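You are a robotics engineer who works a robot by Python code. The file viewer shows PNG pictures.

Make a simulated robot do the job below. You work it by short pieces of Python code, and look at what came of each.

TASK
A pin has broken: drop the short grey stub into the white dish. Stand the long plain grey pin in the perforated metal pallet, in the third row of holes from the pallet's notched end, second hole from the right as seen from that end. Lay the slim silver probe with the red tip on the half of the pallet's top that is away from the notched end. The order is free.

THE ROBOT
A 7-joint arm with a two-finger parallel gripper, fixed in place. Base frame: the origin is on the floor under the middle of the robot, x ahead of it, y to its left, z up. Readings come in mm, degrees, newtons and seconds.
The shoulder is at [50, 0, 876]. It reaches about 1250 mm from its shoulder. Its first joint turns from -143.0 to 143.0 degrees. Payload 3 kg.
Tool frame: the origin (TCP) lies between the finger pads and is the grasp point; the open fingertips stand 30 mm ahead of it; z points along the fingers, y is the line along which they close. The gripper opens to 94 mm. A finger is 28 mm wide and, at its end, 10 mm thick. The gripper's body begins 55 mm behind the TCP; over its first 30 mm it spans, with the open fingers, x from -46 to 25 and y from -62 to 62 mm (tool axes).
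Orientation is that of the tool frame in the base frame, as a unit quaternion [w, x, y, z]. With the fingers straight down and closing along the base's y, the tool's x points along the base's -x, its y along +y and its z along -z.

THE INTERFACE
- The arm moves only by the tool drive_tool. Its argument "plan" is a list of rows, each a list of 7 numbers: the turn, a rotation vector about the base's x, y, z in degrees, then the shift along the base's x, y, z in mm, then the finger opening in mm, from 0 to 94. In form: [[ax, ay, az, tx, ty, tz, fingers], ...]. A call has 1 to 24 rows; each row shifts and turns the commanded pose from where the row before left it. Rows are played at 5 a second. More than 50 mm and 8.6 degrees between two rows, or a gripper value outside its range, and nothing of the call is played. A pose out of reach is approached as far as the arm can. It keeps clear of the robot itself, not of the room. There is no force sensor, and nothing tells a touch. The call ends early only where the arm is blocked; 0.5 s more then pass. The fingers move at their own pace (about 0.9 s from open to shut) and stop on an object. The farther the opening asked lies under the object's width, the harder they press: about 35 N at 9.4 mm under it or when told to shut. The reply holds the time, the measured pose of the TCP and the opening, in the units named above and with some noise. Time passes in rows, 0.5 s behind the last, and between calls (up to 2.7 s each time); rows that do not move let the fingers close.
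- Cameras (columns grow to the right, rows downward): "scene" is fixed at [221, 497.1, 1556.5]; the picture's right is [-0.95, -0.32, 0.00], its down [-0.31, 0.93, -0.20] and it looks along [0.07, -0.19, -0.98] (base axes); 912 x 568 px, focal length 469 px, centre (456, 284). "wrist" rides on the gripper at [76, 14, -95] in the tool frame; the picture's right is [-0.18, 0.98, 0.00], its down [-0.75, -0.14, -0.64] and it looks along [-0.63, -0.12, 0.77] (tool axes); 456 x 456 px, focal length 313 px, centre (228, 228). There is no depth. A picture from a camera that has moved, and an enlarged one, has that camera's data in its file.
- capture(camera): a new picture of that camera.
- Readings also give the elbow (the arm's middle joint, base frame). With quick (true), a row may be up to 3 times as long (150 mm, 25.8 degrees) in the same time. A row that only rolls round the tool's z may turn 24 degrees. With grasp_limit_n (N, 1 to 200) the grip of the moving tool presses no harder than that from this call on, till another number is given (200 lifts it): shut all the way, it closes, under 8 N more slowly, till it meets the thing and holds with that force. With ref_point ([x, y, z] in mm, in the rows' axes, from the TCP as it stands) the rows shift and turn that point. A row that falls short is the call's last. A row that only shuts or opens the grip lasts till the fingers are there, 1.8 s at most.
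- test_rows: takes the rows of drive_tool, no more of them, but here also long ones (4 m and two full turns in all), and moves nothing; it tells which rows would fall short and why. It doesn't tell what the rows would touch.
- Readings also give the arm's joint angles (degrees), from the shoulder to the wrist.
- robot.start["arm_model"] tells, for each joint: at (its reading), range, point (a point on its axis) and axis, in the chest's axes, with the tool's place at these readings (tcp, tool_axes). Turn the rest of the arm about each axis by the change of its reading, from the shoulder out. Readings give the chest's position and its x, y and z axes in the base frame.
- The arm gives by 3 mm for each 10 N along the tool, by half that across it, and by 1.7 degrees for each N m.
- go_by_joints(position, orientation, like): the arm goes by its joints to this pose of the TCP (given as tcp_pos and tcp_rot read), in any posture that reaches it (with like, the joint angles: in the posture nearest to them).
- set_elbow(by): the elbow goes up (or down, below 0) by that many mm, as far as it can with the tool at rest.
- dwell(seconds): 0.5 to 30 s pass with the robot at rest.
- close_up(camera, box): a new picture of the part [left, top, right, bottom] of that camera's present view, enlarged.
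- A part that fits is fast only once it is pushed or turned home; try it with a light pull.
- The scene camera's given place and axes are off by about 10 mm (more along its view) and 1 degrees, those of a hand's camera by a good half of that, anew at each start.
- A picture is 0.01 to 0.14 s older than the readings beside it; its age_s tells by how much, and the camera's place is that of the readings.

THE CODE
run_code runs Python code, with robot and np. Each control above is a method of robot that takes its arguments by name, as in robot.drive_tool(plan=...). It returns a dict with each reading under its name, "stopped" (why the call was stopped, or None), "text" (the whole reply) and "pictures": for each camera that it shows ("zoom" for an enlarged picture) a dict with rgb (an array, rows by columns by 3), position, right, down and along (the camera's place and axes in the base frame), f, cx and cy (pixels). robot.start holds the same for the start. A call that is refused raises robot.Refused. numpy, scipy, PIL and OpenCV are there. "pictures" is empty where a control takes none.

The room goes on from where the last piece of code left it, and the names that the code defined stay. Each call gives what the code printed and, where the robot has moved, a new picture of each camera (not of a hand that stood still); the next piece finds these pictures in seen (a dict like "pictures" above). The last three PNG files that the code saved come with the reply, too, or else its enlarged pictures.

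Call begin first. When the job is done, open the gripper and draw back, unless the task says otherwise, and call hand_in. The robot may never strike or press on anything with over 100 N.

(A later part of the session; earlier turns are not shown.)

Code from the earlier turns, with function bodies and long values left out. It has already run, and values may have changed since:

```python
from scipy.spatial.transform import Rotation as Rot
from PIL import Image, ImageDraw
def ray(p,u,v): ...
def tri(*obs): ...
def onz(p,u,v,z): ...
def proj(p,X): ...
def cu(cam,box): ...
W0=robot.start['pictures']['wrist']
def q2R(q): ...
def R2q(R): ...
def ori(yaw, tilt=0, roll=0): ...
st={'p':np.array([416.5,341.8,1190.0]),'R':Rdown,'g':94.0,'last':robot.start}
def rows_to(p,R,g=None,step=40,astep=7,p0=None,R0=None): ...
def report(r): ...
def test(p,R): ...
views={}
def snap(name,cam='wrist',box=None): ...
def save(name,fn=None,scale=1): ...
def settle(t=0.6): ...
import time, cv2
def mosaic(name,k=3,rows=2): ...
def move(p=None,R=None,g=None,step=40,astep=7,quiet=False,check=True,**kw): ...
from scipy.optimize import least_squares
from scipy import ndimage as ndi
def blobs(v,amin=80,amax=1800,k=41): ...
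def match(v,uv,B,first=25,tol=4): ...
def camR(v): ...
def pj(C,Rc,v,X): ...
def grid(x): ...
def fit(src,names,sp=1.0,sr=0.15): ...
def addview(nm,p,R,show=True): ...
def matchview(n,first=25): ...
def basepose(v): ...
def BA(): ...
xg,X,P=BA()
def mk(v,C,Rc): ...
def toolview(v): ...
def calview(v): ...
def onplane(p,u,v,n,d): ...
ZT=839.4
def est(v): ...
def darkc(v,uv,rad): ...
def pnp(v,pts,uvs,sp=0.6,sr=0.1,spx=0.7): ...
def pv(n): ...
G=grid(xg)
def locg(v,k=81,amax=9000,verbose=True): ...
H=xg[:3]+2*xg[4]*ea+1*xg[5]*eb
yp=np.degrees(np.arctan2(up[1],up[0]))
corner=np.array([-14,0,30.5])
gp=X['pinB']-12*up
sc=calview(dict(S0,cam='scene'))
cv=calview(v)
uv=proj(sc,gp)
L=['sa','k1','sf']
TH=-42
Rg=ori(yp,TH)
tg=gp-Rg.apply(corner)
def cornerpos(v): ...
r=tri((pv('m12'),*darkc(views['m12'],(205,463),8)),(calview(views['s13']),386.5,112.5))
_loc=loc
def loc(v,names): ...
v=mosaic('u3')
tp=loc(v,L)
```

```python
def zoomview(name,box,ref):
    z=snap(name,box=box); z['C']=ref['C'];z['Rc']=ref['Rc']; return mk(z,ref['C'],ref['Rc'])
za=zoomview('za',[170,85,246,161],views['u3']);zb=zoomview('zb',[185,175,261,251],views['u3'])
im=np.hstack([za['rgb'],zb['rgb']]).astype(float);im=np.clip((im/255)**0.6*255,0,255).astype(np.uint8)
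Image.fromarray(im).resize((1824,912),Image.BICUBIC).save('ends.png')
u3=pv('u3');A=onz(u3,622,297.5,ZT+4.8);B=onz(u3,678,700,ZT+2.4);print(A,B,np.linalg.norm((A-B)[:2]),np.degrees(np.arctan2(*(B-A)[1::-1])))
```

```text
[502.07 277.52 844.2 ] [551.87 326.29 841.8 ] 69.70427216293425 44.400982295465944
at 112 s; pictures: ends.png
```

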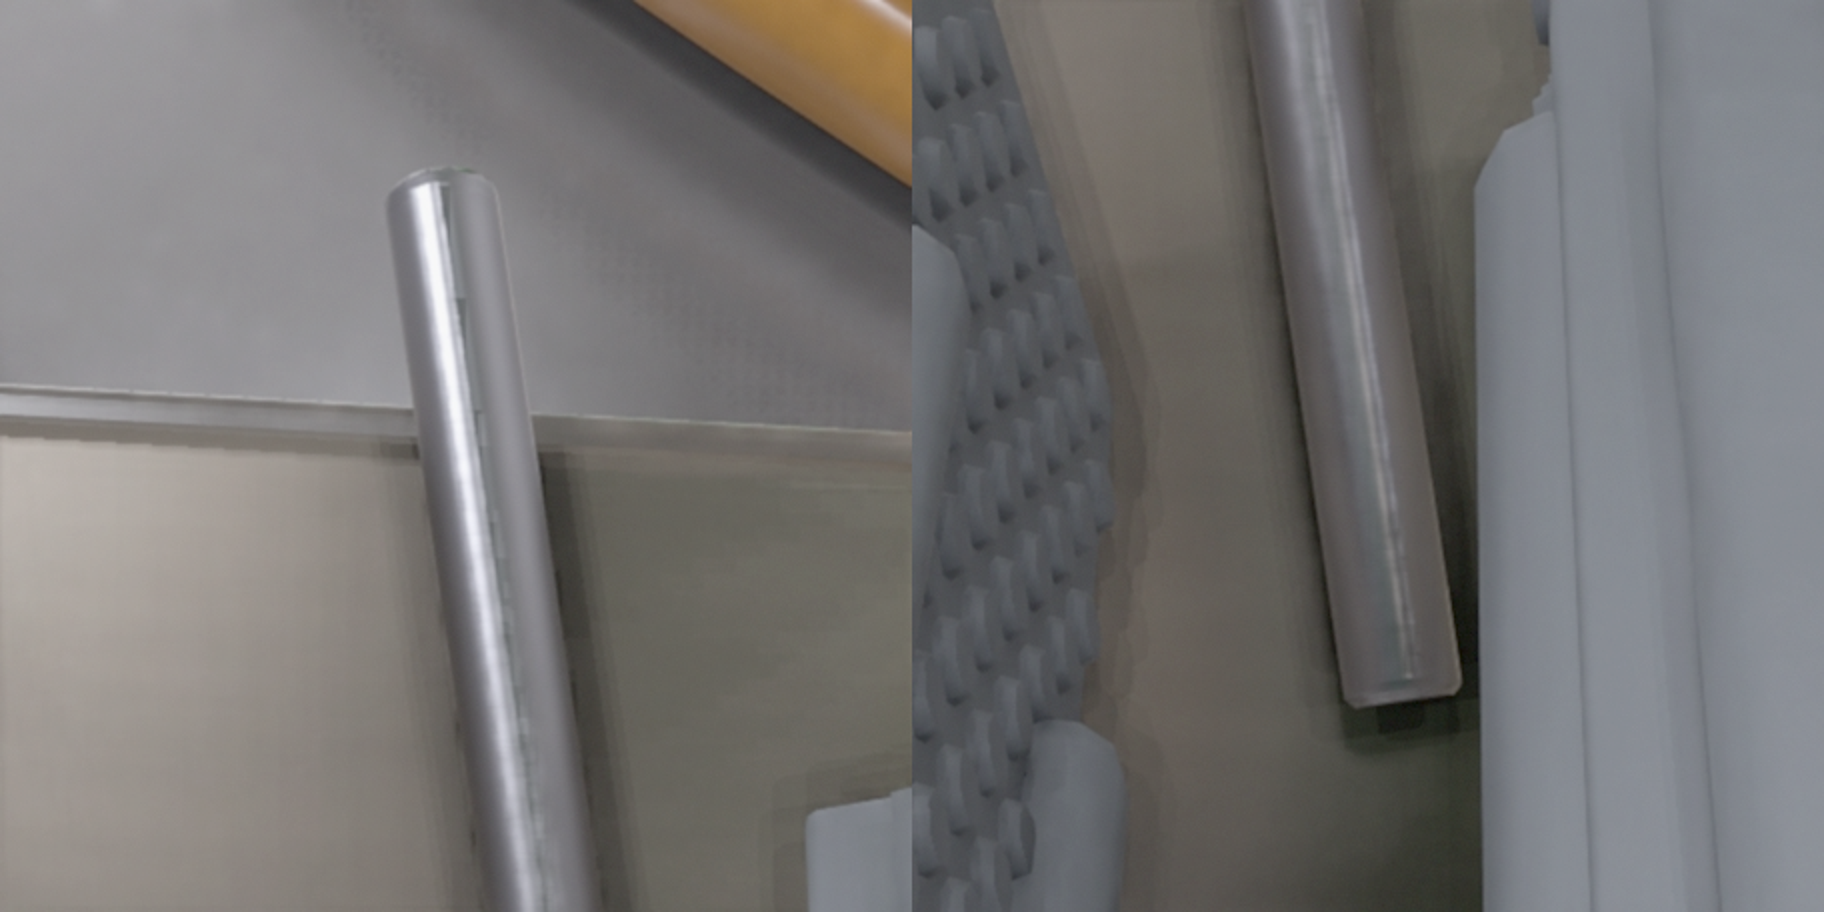

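```python
up=(B-A)*[1,1,0];up/=np.linalg.norm(up);lat=np.array([-up[1],up[0],0])
gp=B-13*up;gp[2]=ZT
v=views['u3']
for dz in (1.3,0.25,0.25,0.25):
    d=gp+[0,0,dz]-cornerpos(v)
    if dz<1 and abs(d[2])<0.25 and abs(d@lat)<0.6: break
    move(st['p']+0.8*(d@lat)*lat+0.3*(d@up)*up+[0,0,d[2]],step=3,quiet=True); settle(0.7)
    v=mosaic('u4');tp=loc(v,L);e=cornerpos(v)-gp;print('  corner along,lat,z',e@up,e@lat,e[2],'cmd z',st['p'][2])
save('u4')
```

```text
t 113.6 pos [546.9, 323.5, 871.2] err [-2.83  1.81 -1.9 ] rerr [0.21 0.13 0.03] w 21.9 J [-28.4, 21.0, -5.7, 11.9, 0.1, 37.0, -8.0] stopped None
loc e [ 0.57 -0.26  0.16 -0.04 -0.05  0.08] res 2.33 TCP [548.55 322.74 871.68] rot err [0.05 0.13 0.17]
  corner along,lat,z -1.8948898563069738 -0.20423772071408264 0.2564473567472305 cmd z 873.1045884115514
at 114 s; pictures: scene, wrist, u4.png
```

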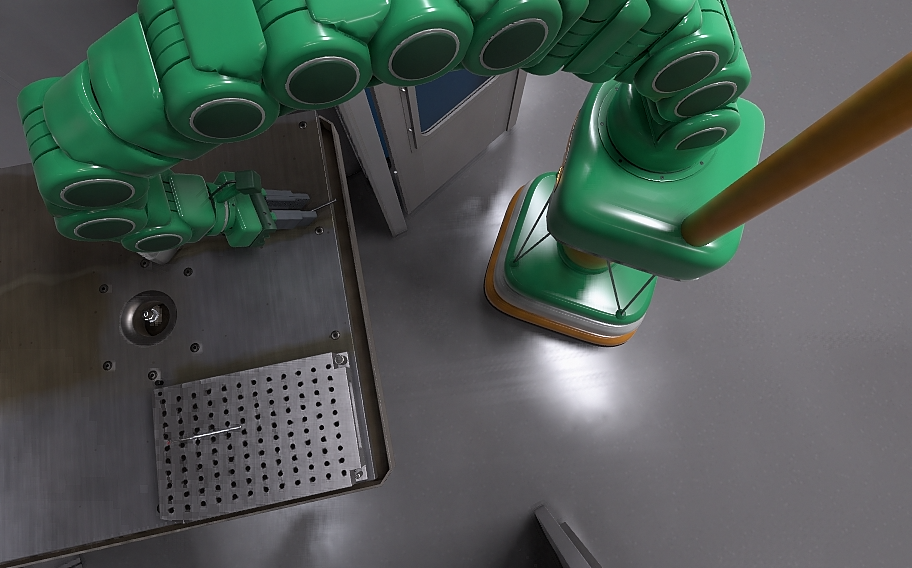

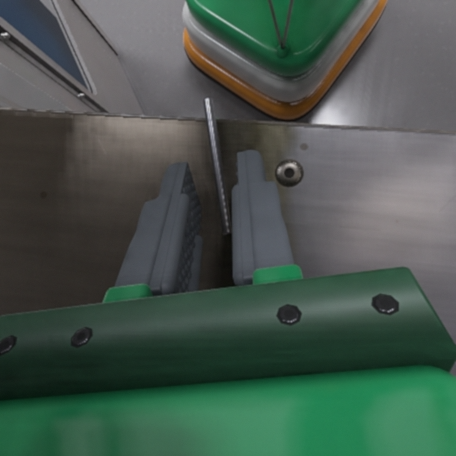

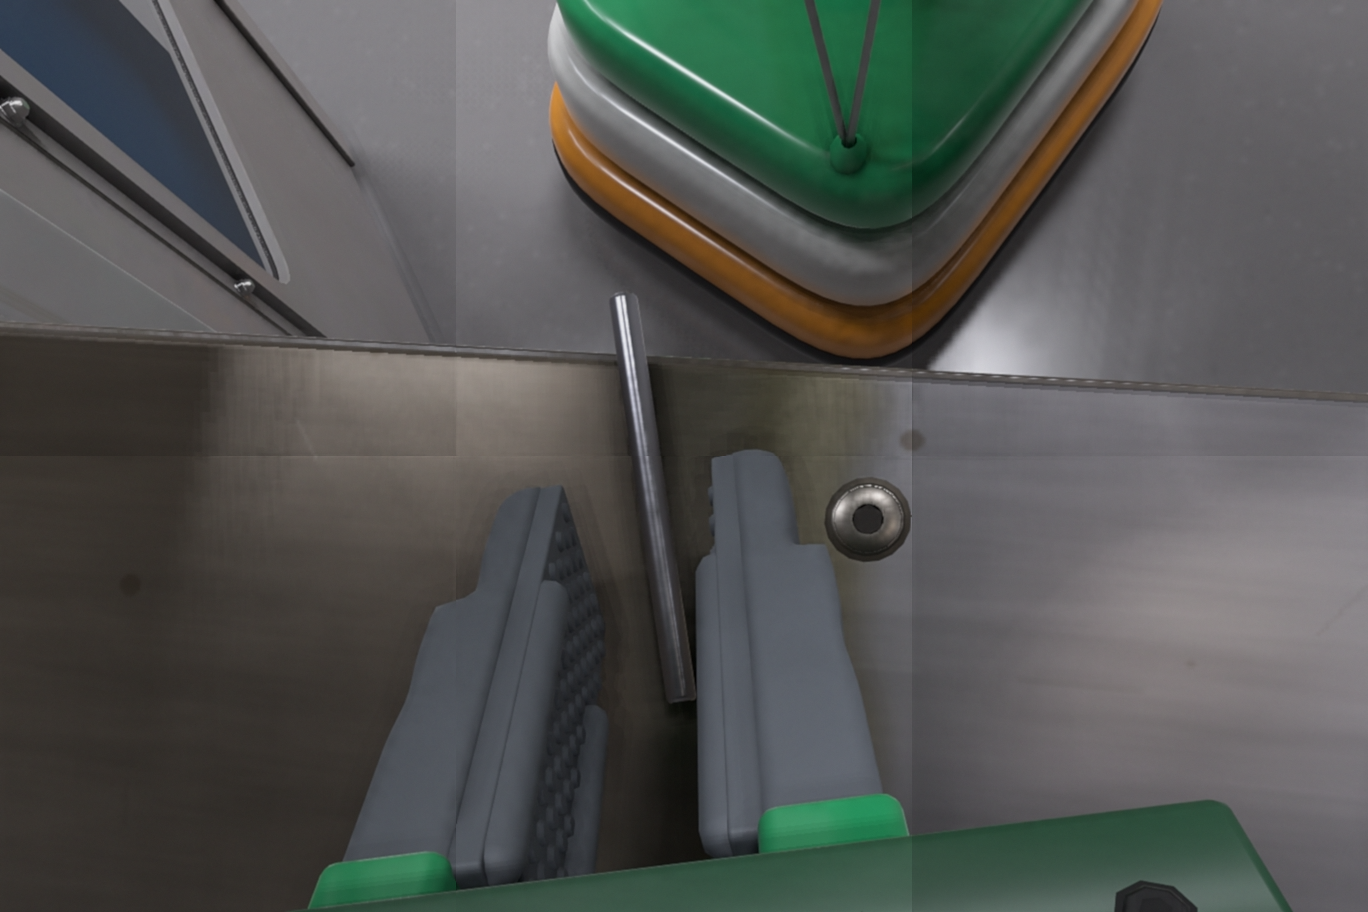

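```python
move(st['p']+[0,0,-1.0],quiet=True); settle(0.7)
v=mosaic('u5');tp=loc(v,L);e=cornerpos(v)-gp;print('  corner along,lat,z',e@up,e@lat,e[2],'cmd z',st['p'][2])
move(g=11); settle(0.5)
move(g=0,grasp_limit_n=30); settle(1.0)
v=mosaic('u6');tp=loc(v,L);e=cornerpos(v)-gp;print('  corner along,lat,z',e@up,e@lat,e[2],'cmd z',st['p'][2])
save('u6')
uv=proj(sc,gp);boxg=[uv[0]-76,uv[1]-50,uv[0]+76,uv[1]+45];snap('su6',cam='scene',box=boxg);save('su6')
```

```text
t 114.7 pos [547.1, 323.6, 870.8] err [-2.63  1.91 -1.3 ] rerr [0.21 0.13 0.03] w 21.9 J [-28.4, 21.0, -5.7, 11.8, 0.0, 37.0, -8.0] stopped None
loc e [ 0.52 -0.02  0.52 -0.02 -0.05  0.04] res 0.17 TCP [548.63 323.11 871.65] rot err [0.04 0.13 0.13]
  corner along,lat,z -1.5823333448937782 0.012260239845872286 0.22476048535736481 cmd z 872.1045884115514
t 115.2 pos [548.7, 321.4, 871.5] err [-1.03 -0.29 -0.6 ] rerr [0.11 0.36 0.04] w 11.0 J [-28.4, 21.0, -5.7, 11.8, 0.0, 37.0, -8.0] stopped None
t 115.7 pos [548.7, 321.3, 871.5] err [-1.03 -0.39 -0.6 ] rerr [0.11 0.36 0.04] w 11.1 J [-28.4, 21.0, -5.7, 11.8, 0.0, 37.0, -8.0] stopped None
t 116.5 pos [548.5, 322.0, 871.2] err [-1.23  0.31 -0.9 ] rerr [ 0.02  0.21 -0.01] w 3.4 J [-28.4, 21.0, -5.7, 11.8, 0.0, 37.0, -7.9] stopped None
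t 117.5 pos [548.6, 322.1, 871.2] err [-1.13  0.41 -0.9 ] rerr [ 0.02  0.21 -0.01] w 3.4 J [-28.4, 21.0, -5.7, 11.8, 0.0, 37.0, -7.9] stopped None
loc e [-0.01  0.1  -0.33  0.02  0.    0.04] res 1.16 TCP [548.72 322.72 871.71] rot err [0.04 0.23 0.11]
  corner along,lat,z -1.8299666158848904 -0.28947061833937465 0.3029177688345044 cmd z 872.1045884115514
at 118 s; pictures: scene, wrist, u6.png, su6.png
```

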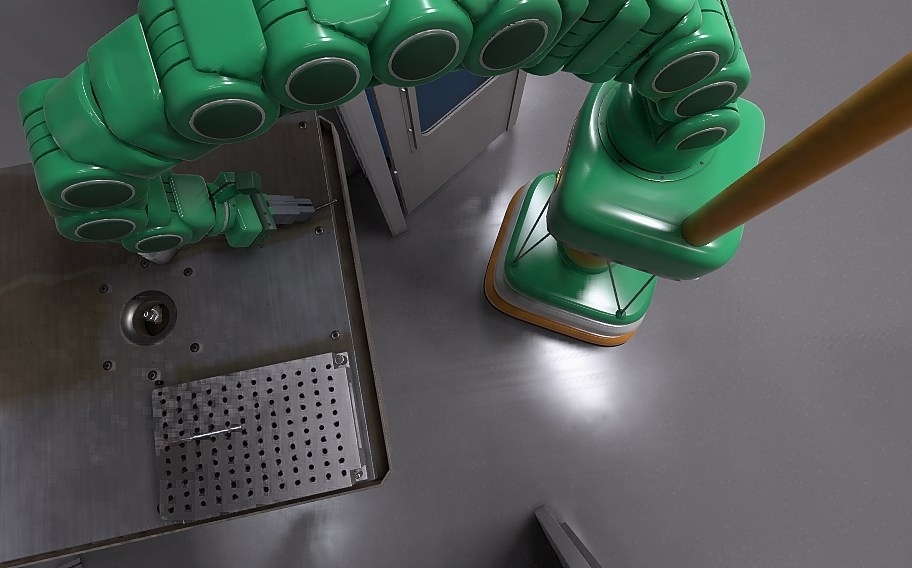

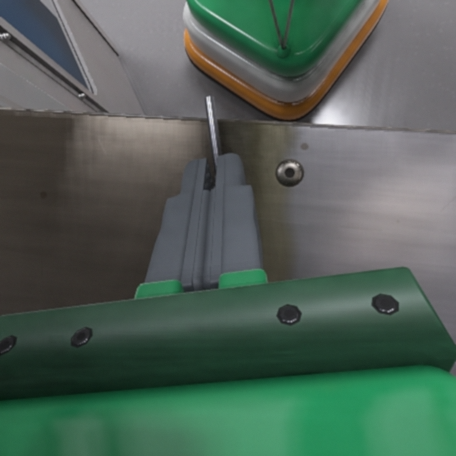

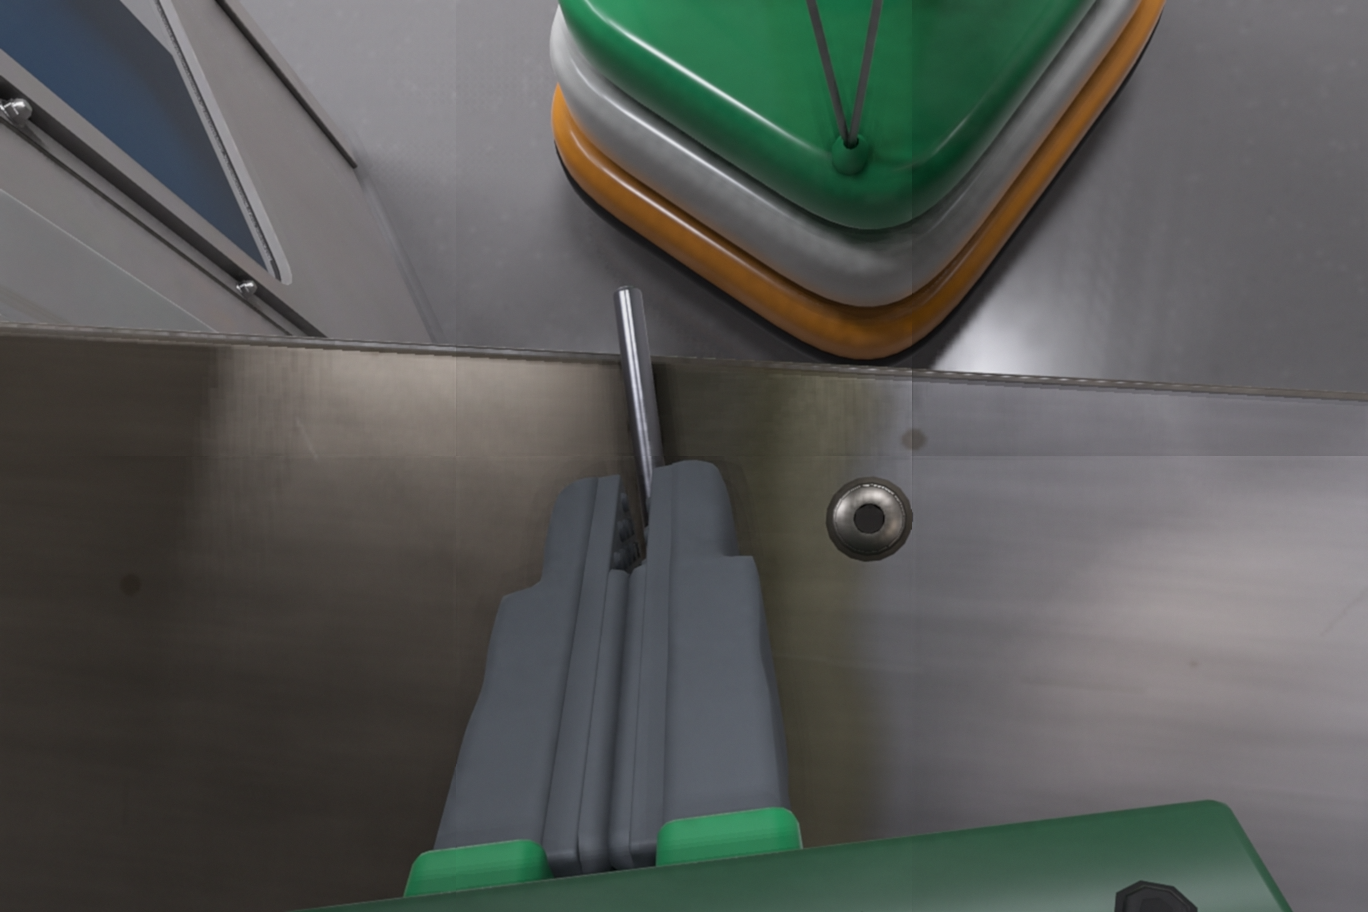

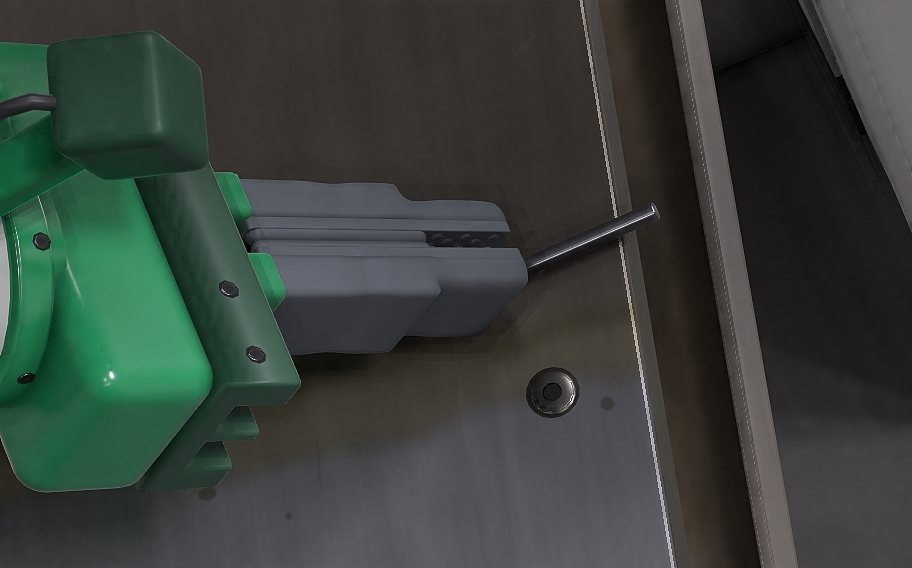

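```python
def gam(a,g=0.6): return np.clip((a/255.)**g*255,0,255).astype(np.uint8)
PB=[170,85,246,161]
snap('h0',box=PB)
move(st['p']+[0,0,6],step=2); settle(1.0)
snap('h1',box=PB); v=mosaic('u7');tp=loc(v,L)
settle(2.0); snap('h2',box=PB)
Image.fromarray(gam(np.hstack([views[k]['rgb'] for k in ('h0','h1','h2')]))).save('hold.png')
snap('su7',cam='scene',box=boxg);save('su7')
```

```text
t 118.4 pos [549.1, 321.9, 878.2] err [-0.63  0.21  0.1 ] rerr [0.1  0.12 0.11] w 3.4 J [-28.4, 20.9, -5.7, 11.8, 0.0, 37.2, -8.0] stopped None
t 119.4 pos [549.0, 321.9, 878.0] err [-0.73  0.21 -0.1 ] rerr [ 0.07  0.07 -0.03] w 3.4 J [-28.4, 20.9, -5.7, 11.8, 0.0, 37.2, -8.0] stopped None
loc e [ 0.3  -0.23 -0.22 -0.01 -0.02  0.14] res 2.61 TCP [548.91 322.76 877.96] rot err [0.12 0.13 0.11]
t 121.4 pos [549.0, 321.9, 878.0] err [-0.73  0.21 -0.1 ] rerr [ 0.07  0.07 -0.03] w 3.4 J [-28.4, 20.9, -5.7, 11.8, 0.0, 37.2, -8.0] stopped None
at 121 s; pictures: scene, wrist, hold.png, su7.png
```

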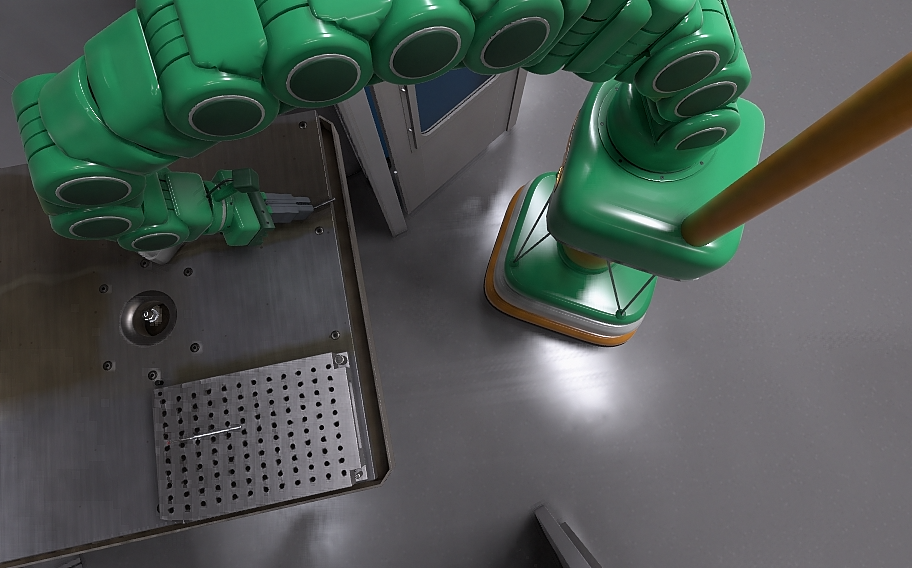

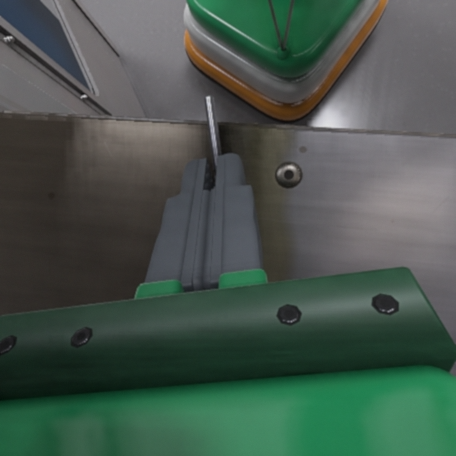

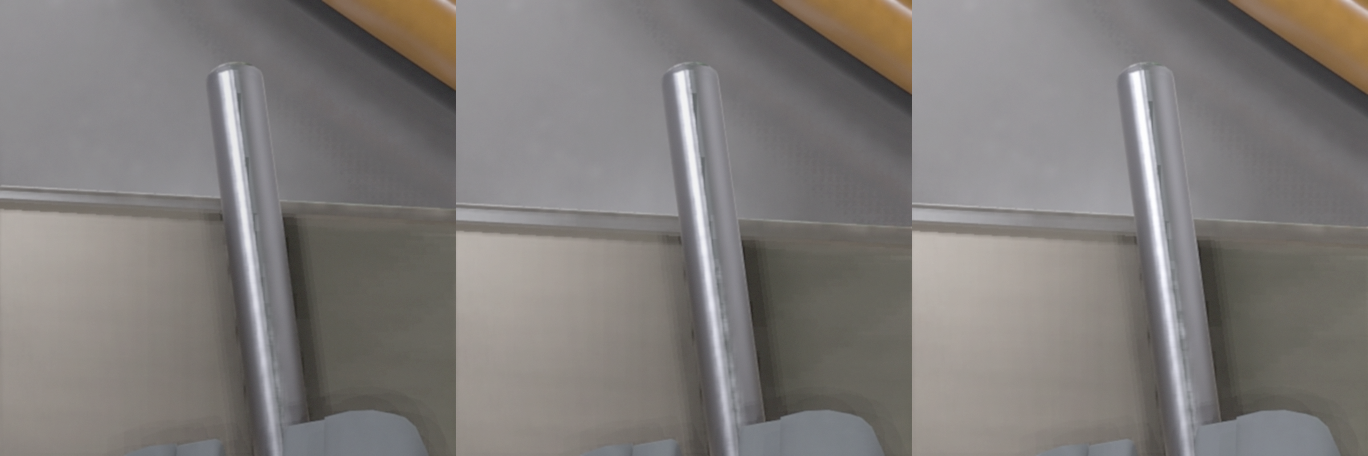

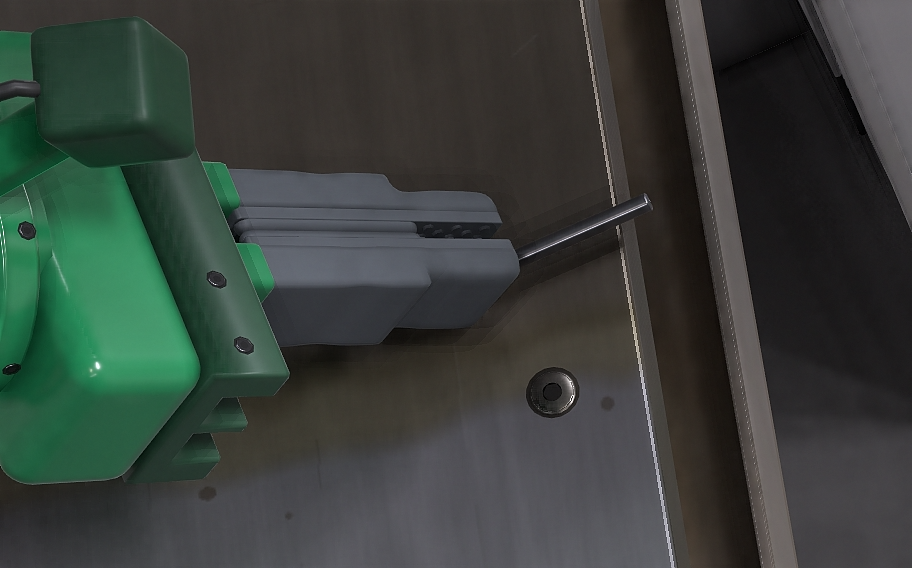

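```python
u6=views['u6'];h0=mk(views['h0'],u6['C'],u6['Rc'])
Pt=onz(h0,233.5,61.5,ZT+4.6)     # top rim of the free end
P1=onz(h0,235,80,ZT+2.5);P2=onz(h0,276,400,ZT+2.5)
dA=(P1-P2)/np.linalg.norm(P1-P2);tipW=P1+dA*((Pt-P1)@dA)
print(Pt,P1,P2,np.degrees(np.arctan2(-dA[1],-dA[0])),tipW)
tipT=u6['tR'].inv().apply(tipW-u6['tp']);dirT=u6['tR'].inv().apply(dA)
print('tip in tool',tipT,'dir',dirT.tolist(),'len from corner',(tipT-corner)@dirT)
move(st['p']+[0,0,30],ori(yp,-38),step=10,astep=3)
move([530,400,960],ori(50,-10),step=15,astep=4)
move([480,450,985],ori(70,30),step=15,astep=4)
def Rins(yaw):
    R=ori(yaw,90+TH);d=R.apply(dirT);ax=np.cross(d,[0,0,-1.]);return Rot.from_rotvec(ax/np.linalg.norm(ax)*np.arcsin(np.linalg.norm(ax)))*R
Ri=Rins(92)
move(H+[0,0,35]-Ri.apply(tipT),Ri,step=15,astep=4); settle(0.8)
v=mosaic('i1');tp=locg(v);save('i1')
print('tip-hole',v['tp']+v['tR'].apply(tipT)-H,'dir',v['tR'].apply(dirT).tolist(),st['last']['elbow'])
snap('h3',box=PB);Image.fromarray(gam(np.hstack([views[k]['rgb'] for k in ('h2','h3')]))).save('hold.png')
uv=proj(sc,H);boxh=[uv[0]-76,uv[1]-55,uv[0]+76,uv[1]+40];snap('si1',cam='scene',box=boxh);save('si1')
```

```text
[501.24 276.86 844.  ] [501.89 277.02 841.9 ] [521.99 296.48 841.9 ] 44.07393063829959 [501.48 276.62 841.9 ]
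tip in tool [28.95  0.32 66.39] dir [0.7414851867931823, 0.010319866168346287, 0.6708898703427768] len from corner 55.9280814136411
t 122.6 pos [550.0, 321.9, 907.1] err [ 0.27  0.21 -1.  ] rerr [ 0.33  0.22 -0.07] w 3.4 J [-28.5, 19.3, -5.5, 12.7, 0.8, 36.2, -8.8] stopped None
t 124.8 pos [529.1, 401.0, 960.7] err [-0.9  1.   0.7] rerr [0.01 0.52 0.21] w 3.4 J [-34.4, 13.4, -5.4, 18.2, 7.1, 25.6, -11.7] stopped None
t 127.7 pos [479.2, 450.9, 983.4] err [-0.8  0.9 -1.6] rerr [-0.07  0.35  0.19] w 3.4 J [-44.8, 6.9, 8.4, 28.8, 3.3, 6.2, -37.7] stopped None
t 129.8 pos [429.7, 529.9, 982.1] err [-2.12  0.18  1.59] rerr [ 0.11 -0.04  0.02] w 3.4 J [-54.4, 7.6, 26.9, 28.6, -13.2, 4.0, -61.5] stopped None
t 130.6 pos [430.3, 530.6, 980.9] err [-1.52  0.88  0.39] rerr [ 0.11  0.03 -0.12] w 3.4 J [-54.4, 7.6, 26.9, 28.6, -13.2, 4.0, -61.5] stopped None
locg n 47 e [-0.35 -0.47 -0.2   0.06  0.06 -0.03] res 1.92 TCP [429.51 531.04 980.34] rot err [ 0.16  0.04 -0.05]
tip-hole [-2.33  1.5  34.91] dir [-0.0006937203600131032, 0.0028187591418875006, -0.9999957866656058] [398.0, 138.4, 1299.3]
at 131 s; pictures: scene, wrist, i1.png, hold.png, si1.png
```

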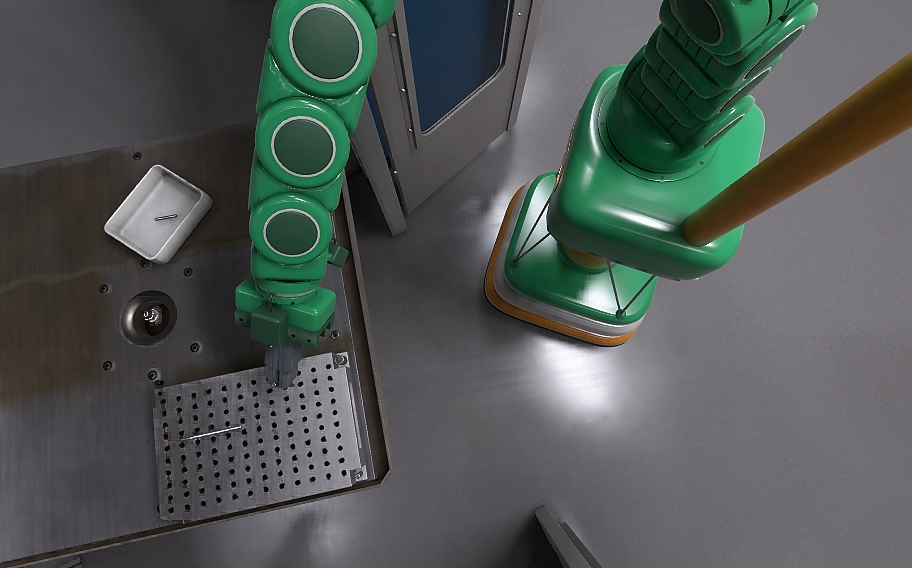

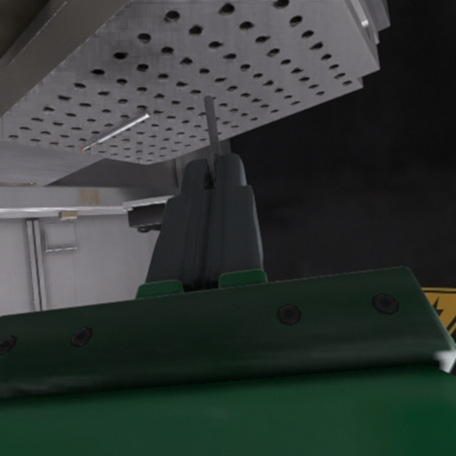

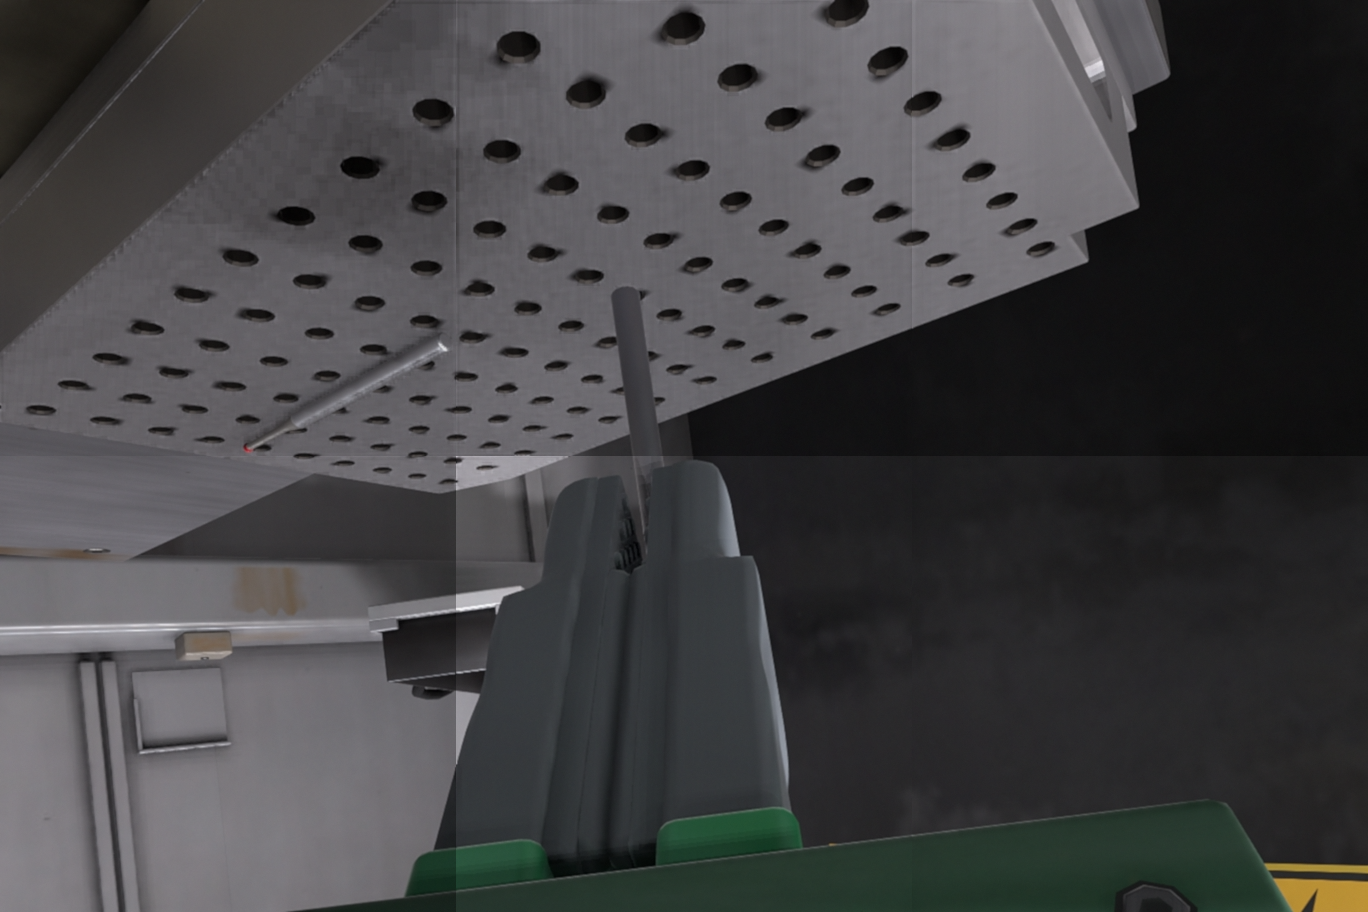

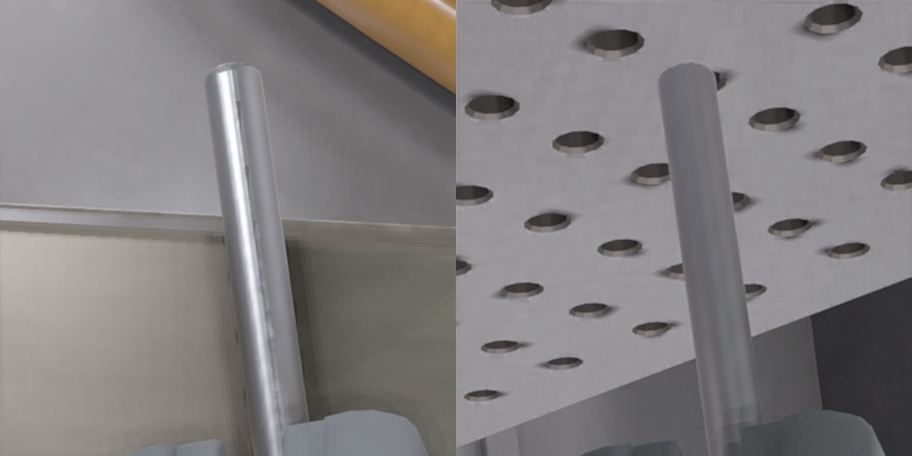

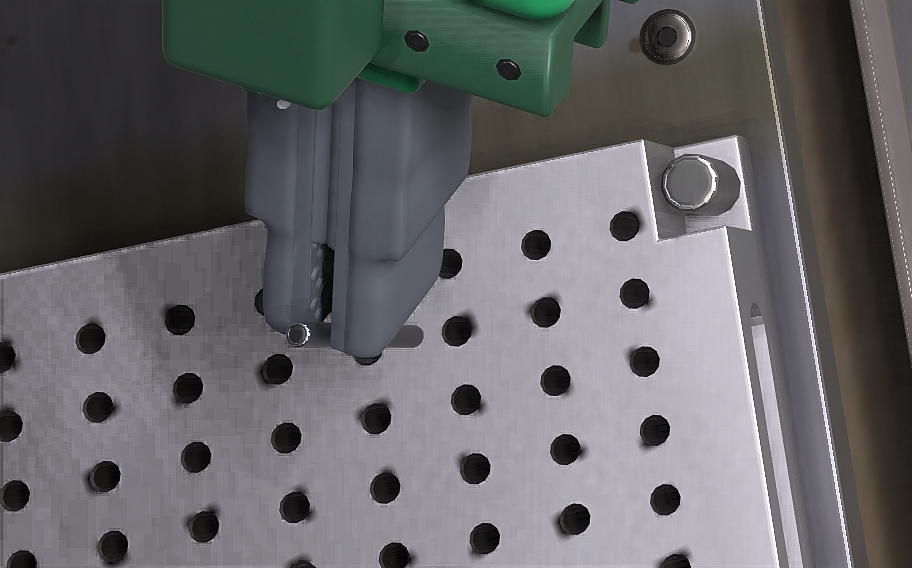

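```python
for uv_ in [(394,236),(407,229),(411,212),(510,130)]: print('cabinet foot',onz(sc,*uv_,0))
def scview(name):
    v=views[name];cv=calview(v);B=blobs(v,150,1500,51);uv=pj(cv['position'],camR(cv),v,G)
    D=np.linalg.norm(uv[:,None]-B[None,:,:2],axis=2);j=D.argmin(1);ok=D.min(1)<5
    off=np.median(B[j[ok],:2]-uv[ok],0);cv['cx']+=off[0];cv['cy']+=off[1]
    return cv,off,ok.sum()
cs,off,n=scview('si1');print(off,n,proj(cs,H))
v=views['i1'];tw=v['tp']+v['tR'].apply(tipT);dw=v['tR'].apply(dirT)
print('pred tip',proj(cs,tw),'top',proj(cs,tw-69.8*dw))
def crop(name,c,r=60,s=6,g=0.6,marks=()):
    a=views[name]['rgb'];x0=int(c[0]-r[0]);y0=int(c[1]-r[1])
    im=Image.fromarray(gam(a,g)).crop((x0,y0,x0+2*r[0],y0+2*r[1])).resize((2*r[0]*s,2*r[1]*s),Image.BICUBIC);d=ImageDraw.Draw(im)
    for pts,col in marks:
        for p in np.atleast_2d(pts):
            x,y=(p[0]-x0)*s,(p[1]-y0)*s;d.ellipse([x-1.5,y-1.5,x+1.5,y+1.5],fill=col)
    return im
def circ(cv,c,r,n=24):
    t=np.linspace(0,2*np.pi,n,endpoint=False);return np.array([proj(cv,c+r*np.array([np.cos(a),np.sin(a),0])) for a in t])
crop('si1',(380,335),(110,45),6,marks=[(circ(cs,tw,2.5),'red'),(circ(cs,tw-69.8*dw,2.5),'red'),(circ(cs,H,3.5),'lime')]).save('chk.png')
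```

```text
cabinet foot [593.8   79.67   0.  ]
cabinet foot [560.1   41.11   0.  ]
cabinet foot [568.58 -22.13   0.  ]
cabinet foot [ 336.76 -437.05    0.  ]
[0.12 0.53] 29 [457.59 331.2 ]
pred tip [413.47 340.41] top [293.35 338.63]
at 131 s; pictures: chk.png
```

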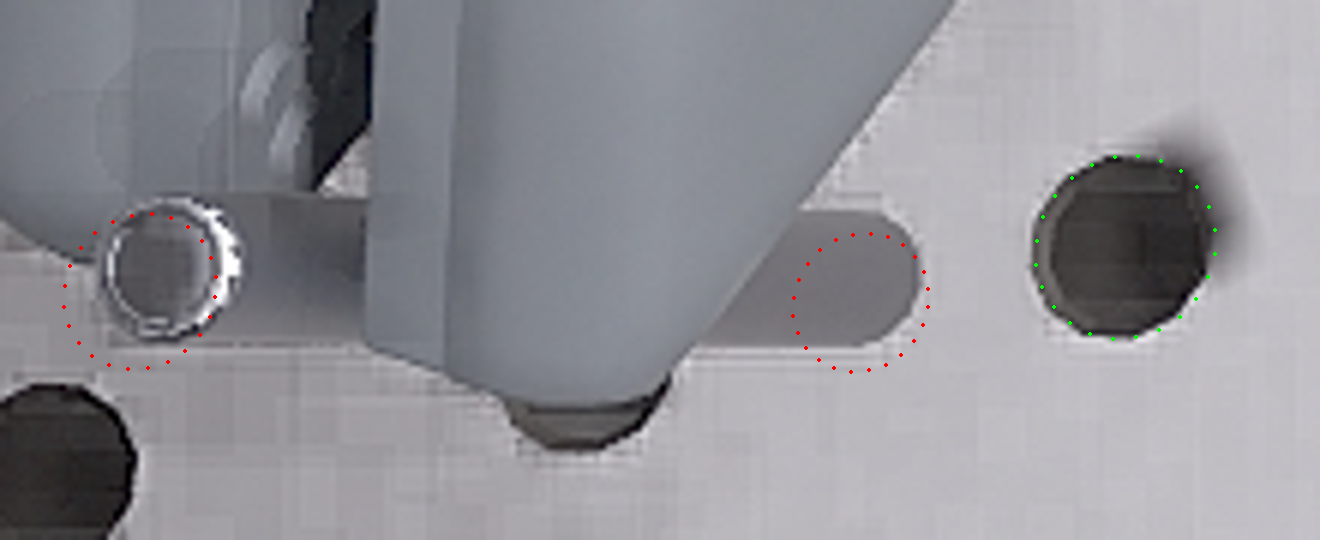

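```python
def rimfit(cv,Xc,gray,r0=3.45):
    # centre of the hole's outer rim, on the pallet plane
    ang=np.linspace(0,2*np.pi,48,endpoint=False);U=np.column_stack([np.cos(ang),np.sin(ang),0*ang])
    C=cv['position'];Rc=camR(cv);rs=np.arange(2.4,4.6,0.05);c=Xc.copy()
    for it in range(2):
        pts=(c+rs[None,:,None]*U[:,None,:]).reshape(-1,3);uv=pj(C,Rc,cv,pts)-0.5
        if uv.min()<1 or uv[:,0].max()>gray.shape[1]-2 or uv[:,1].max()>gray.shape[0]-2: return None
        I=ndi.map_coordinates(gray,[uv[:,1],uv[:,0]],order=1).reshape(48,-1)
        bg=np.percentile(I[:,-4:],70)
        if bg<35 or np.median(I[:,:3])>0.7*bg: return None
        out=I[:,-8:].min(1)>0.85*bg
        rr=np.full(48,np.nan)
        for k in range(48):
            w=np.where(I[k]<0.78*bg)[0]
            if out[k] and len(w) and w[-1]<len(rs)-1:
                j=w[-1];rr[k]=rs[j]+0.05*(0.78*bg-I[k,j])/(I[k,j+1]-I[k,j]+1e-6)
        ok=~np.isnan(rr)
        if ok.sum()<28: return None
        A_=np.column_stack([U[ok,:2],np.ones(ok.sum())])
        s=least_squares(lambda x:A_@x-rr[ok],[0,0,3.5],loss='cauchy',f_scale=0.08)
        c=c+[s.x[0],s.x[1],0]
    if not 3.2<s.x[2]<3.9 or np.median(np.abs(s.fun))>0.1: return None
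    return c,s.x[2]
def locg2(v,maxd=260):
    locg(v,verbose=False);gray=cv2.cvtColor(v['rgb'],cv2.COLOR_RGB2GRAY).astype(np.float32);t0=v['tp'].copy()
    for it in range(2):
        cv=mk(v,v['C'],v['Rc']);pts=[];uvs=[];rad=[]
        for Xc in G:
            if np.linalg.norm(Xc-v['C'])>maxd: continue
            r=rimfit(cv,Xc,gray)
            if r is not None: pts.append(Xc);uvs.append(proj(cv,r[0]));rad.append(r[1])
        e,res=pnp(v,pts,uvs,spx=0.4)
    rr=np.linalg.norm(pj(v['C'],v['Rc'],v,np.array(pts))-np.array(uvs),axis=1)
    print('locg2 n',len(pts),'rad',round(np.median(rad),2),'rms',round(float(np.sqrt((rr**2).mean())),2),'e',e,'vs blob',v['tp']-t0)
    return v['tp']
def tipw(v): return v['tp']+v['tR'].apply(tipT)
v=views['i1'];locg2(v);print(tipw(v)-H, proj(cs,tipw(v)))
d=H+[0,0,8]-tipw(v)+[0,0.5,0]
move(st['p']+d,step=6); settle(0.8)
v=mosaic('i2');locg2(v);tw=tipw(v);dw=v['tR'].apply(dirT);print('tip-hole',tw-H,dw.tolist())
snap('si2',cam='scene',box=boxh);cs,off,n=scview('si2')
crop('si2',(400,335),(110,45),6,marks=[(circ(cs,tw,2.5),'red'),(circ(cs,tw-69.8*dw,2.5),'red'),(circ(cs,H,3.5),'lime')]).save('chk.png')
PB2=[172,68,248,144]
z=zoomview('zi2',PB2,v)
crop('zi2',(228,228),(228,228),2,marks=[(circ(z,tw,2.5),'red'),(circ(z,tw-20*dw,2.5),'red'),(circ(z,H,3.5),'lime')]).save('chk2.png')
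```

```text
locg2 n 41 rad 3.55 rms 0.36 e [-0.59 -1.05  0.04 -0.    0.06 -0.01] vs blob [-0.28 -0.58  0.1 ]
[-2.63  0.84 34.98] [415.77 337.97]
t 131.9 pos [432.2, 530.0, 950.3] err [-2.25  0.62 -3.23] rerr [ 0.11  0.03 -0.12] w 3.4 J [-54.3, 8.5, 28.3, 28.8, -14.8, 3.2, -63.3] stopped None
t 132.7 pos [432.1, 530.0, 950.7] err [-2.35  0.62 -2.83] rerr [ 0.11  0.03 -0.12] w 3.4 J [-54.3, 8.5, 28.3, 28.8, -14.8, 3.2, -63.3] stopped None
locg2 n 49 rad 3.54 rms 0.3 e [ 0.35  0.27 -0.27 -0.02  0.04  0.02] vs blob [-0.27 -0.62  0.04]
tip-hole [-0.25  1.05  6.27] [-0.0007589726978584213, 0.0014323014977351974, -0.9999986862355694]
at 133 s; pictures: scene, wrist, chk.png, chk2.png
```

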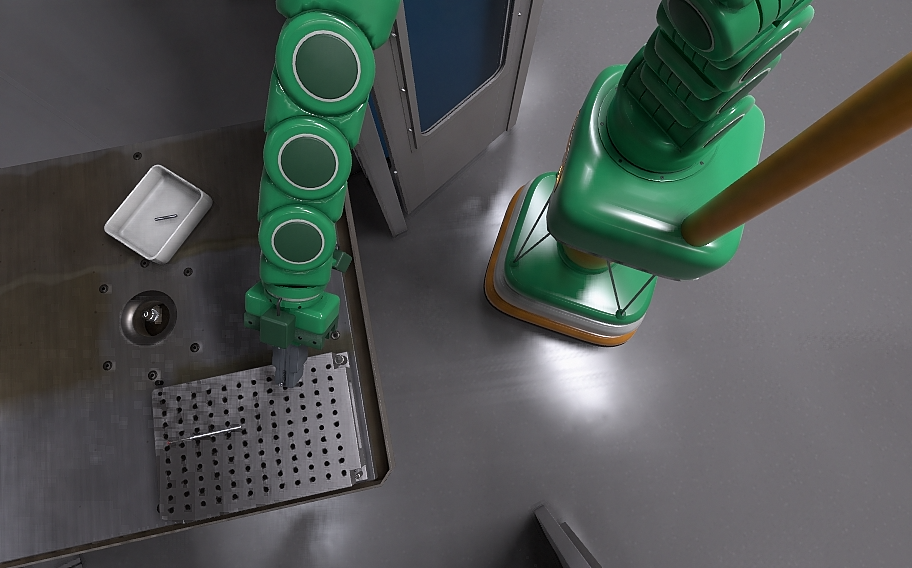

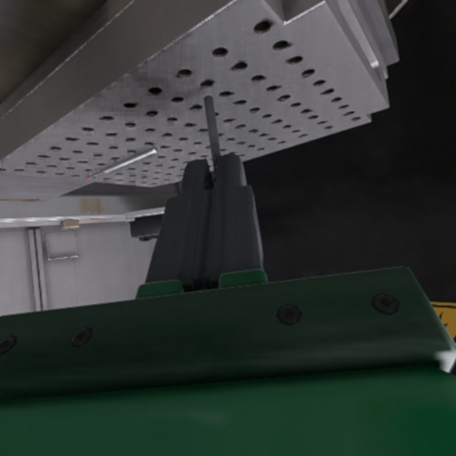

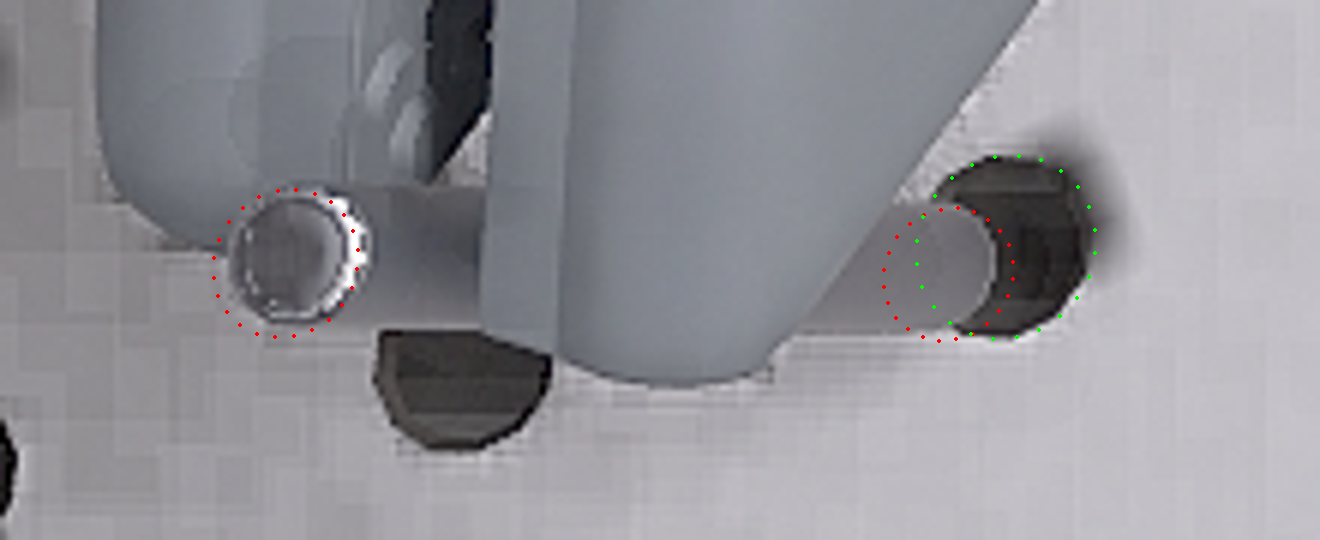

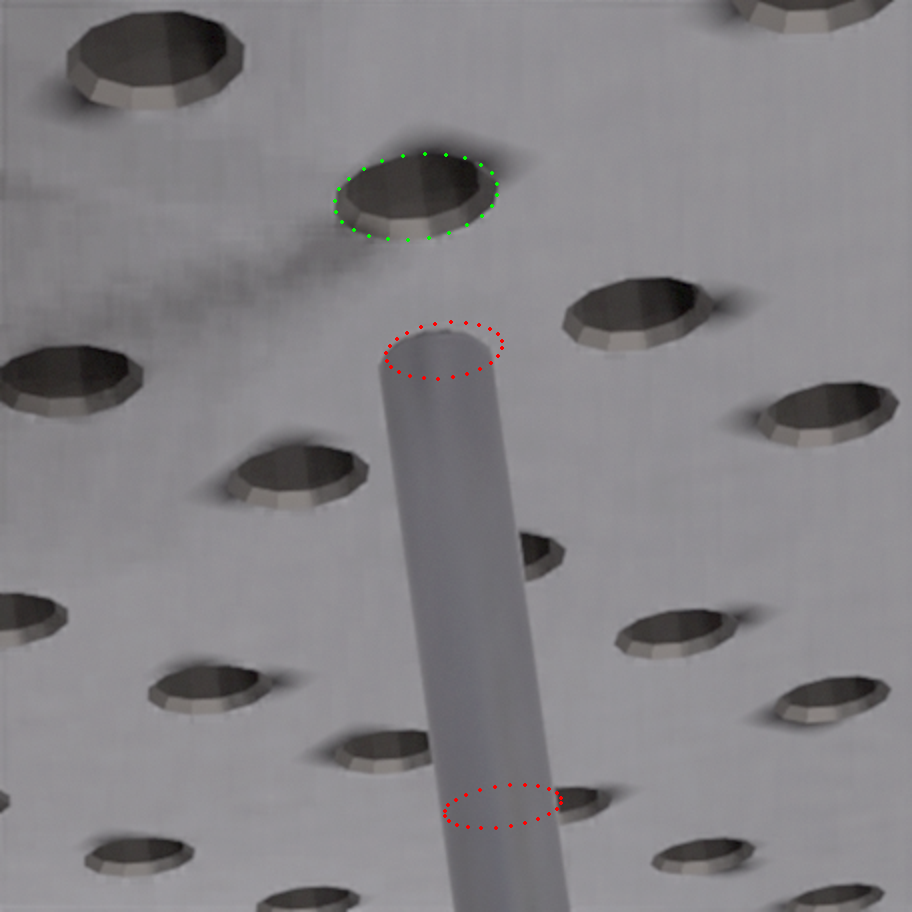

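```python
v=views['i2']
tipT=tipT+v['tR'].inv().apply([0.33,-0.2,0]);dirT=dirT+v['tR'].inv().apply([0.007,0,0]);dirT/=np.linalg.norm(dirT)
def look(nm='i3',pics=False):
    v=mosaic(nm,rows=1);locg2(v);tw=tipw(v);dw=v['tR'].apply(dirT);print('   tip-hole',tw-H,'lean deg',np.degrees(dw[:2]),'cmd',st['p'])
    if pics:
        snap('s'+nm,cam='scene',box=boxh);cs,off,n=scview('s'+nm)
        crop('s'+nm,(400,335),(110,45),6,marks=[(circ(cs,tw,2.5),'red'),(circ(cs,tw-69.8*dw,2.5),'red'),(circ(cs,H,3.5),'lime')]).save('chk.png')
        c=proj(mk(W0,v['C'],v['Rc']),H);z=zoomview('z'+nm,[int(c[0])-38,int(c[1])-28,int(c[0])+38,int(c[1])+48],v)
        crop('z'+nm,(228,228),(228,228),2,marks=[(circ(z,tw,2.5),'red'),(circ(z,tw-30*dw,2.5),'red'),(circ(z,H,3.5),'lime')]).save('chk2.png')
    return v
dw=v['tR'].apply(dirT);dR=Rot.from_rotvec(np.cross(dw,[0,0,-1.]));Rn=dR*st['R']
d=H+[0,0,3.2]-tipw(v)
move(st['p']+d+st['R'].apply(tipT)-Rn.apply(tipT),Rn,step=2,quiet=True); settle(0.8)
v=look(pics=True)
```

```text
t 134.2 pos [431.4, 530.4, 949.1] err [-3.38  1.77 -1.4 ] rerr [0.04 0.13 0.44] w 3.4 J [-54.6, 8.6, 28.7, 28.6, -15.1, 3.6, -63.7] stopped None
locg2 n 45 rad 3.54 rms 0.29 e [ 0.18 -0.87  0.14 -0.05  0.04  0.01] vs blob [-0.28 -0.67  0.09]
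   tip-hole [-0.51 -0.08  3.46] lean deg [-0.12 -0.09] cmd [434.78 528.63 950.5 ]
at 134 s; pictures: scene, wrist, chk.png, chk2.png
```

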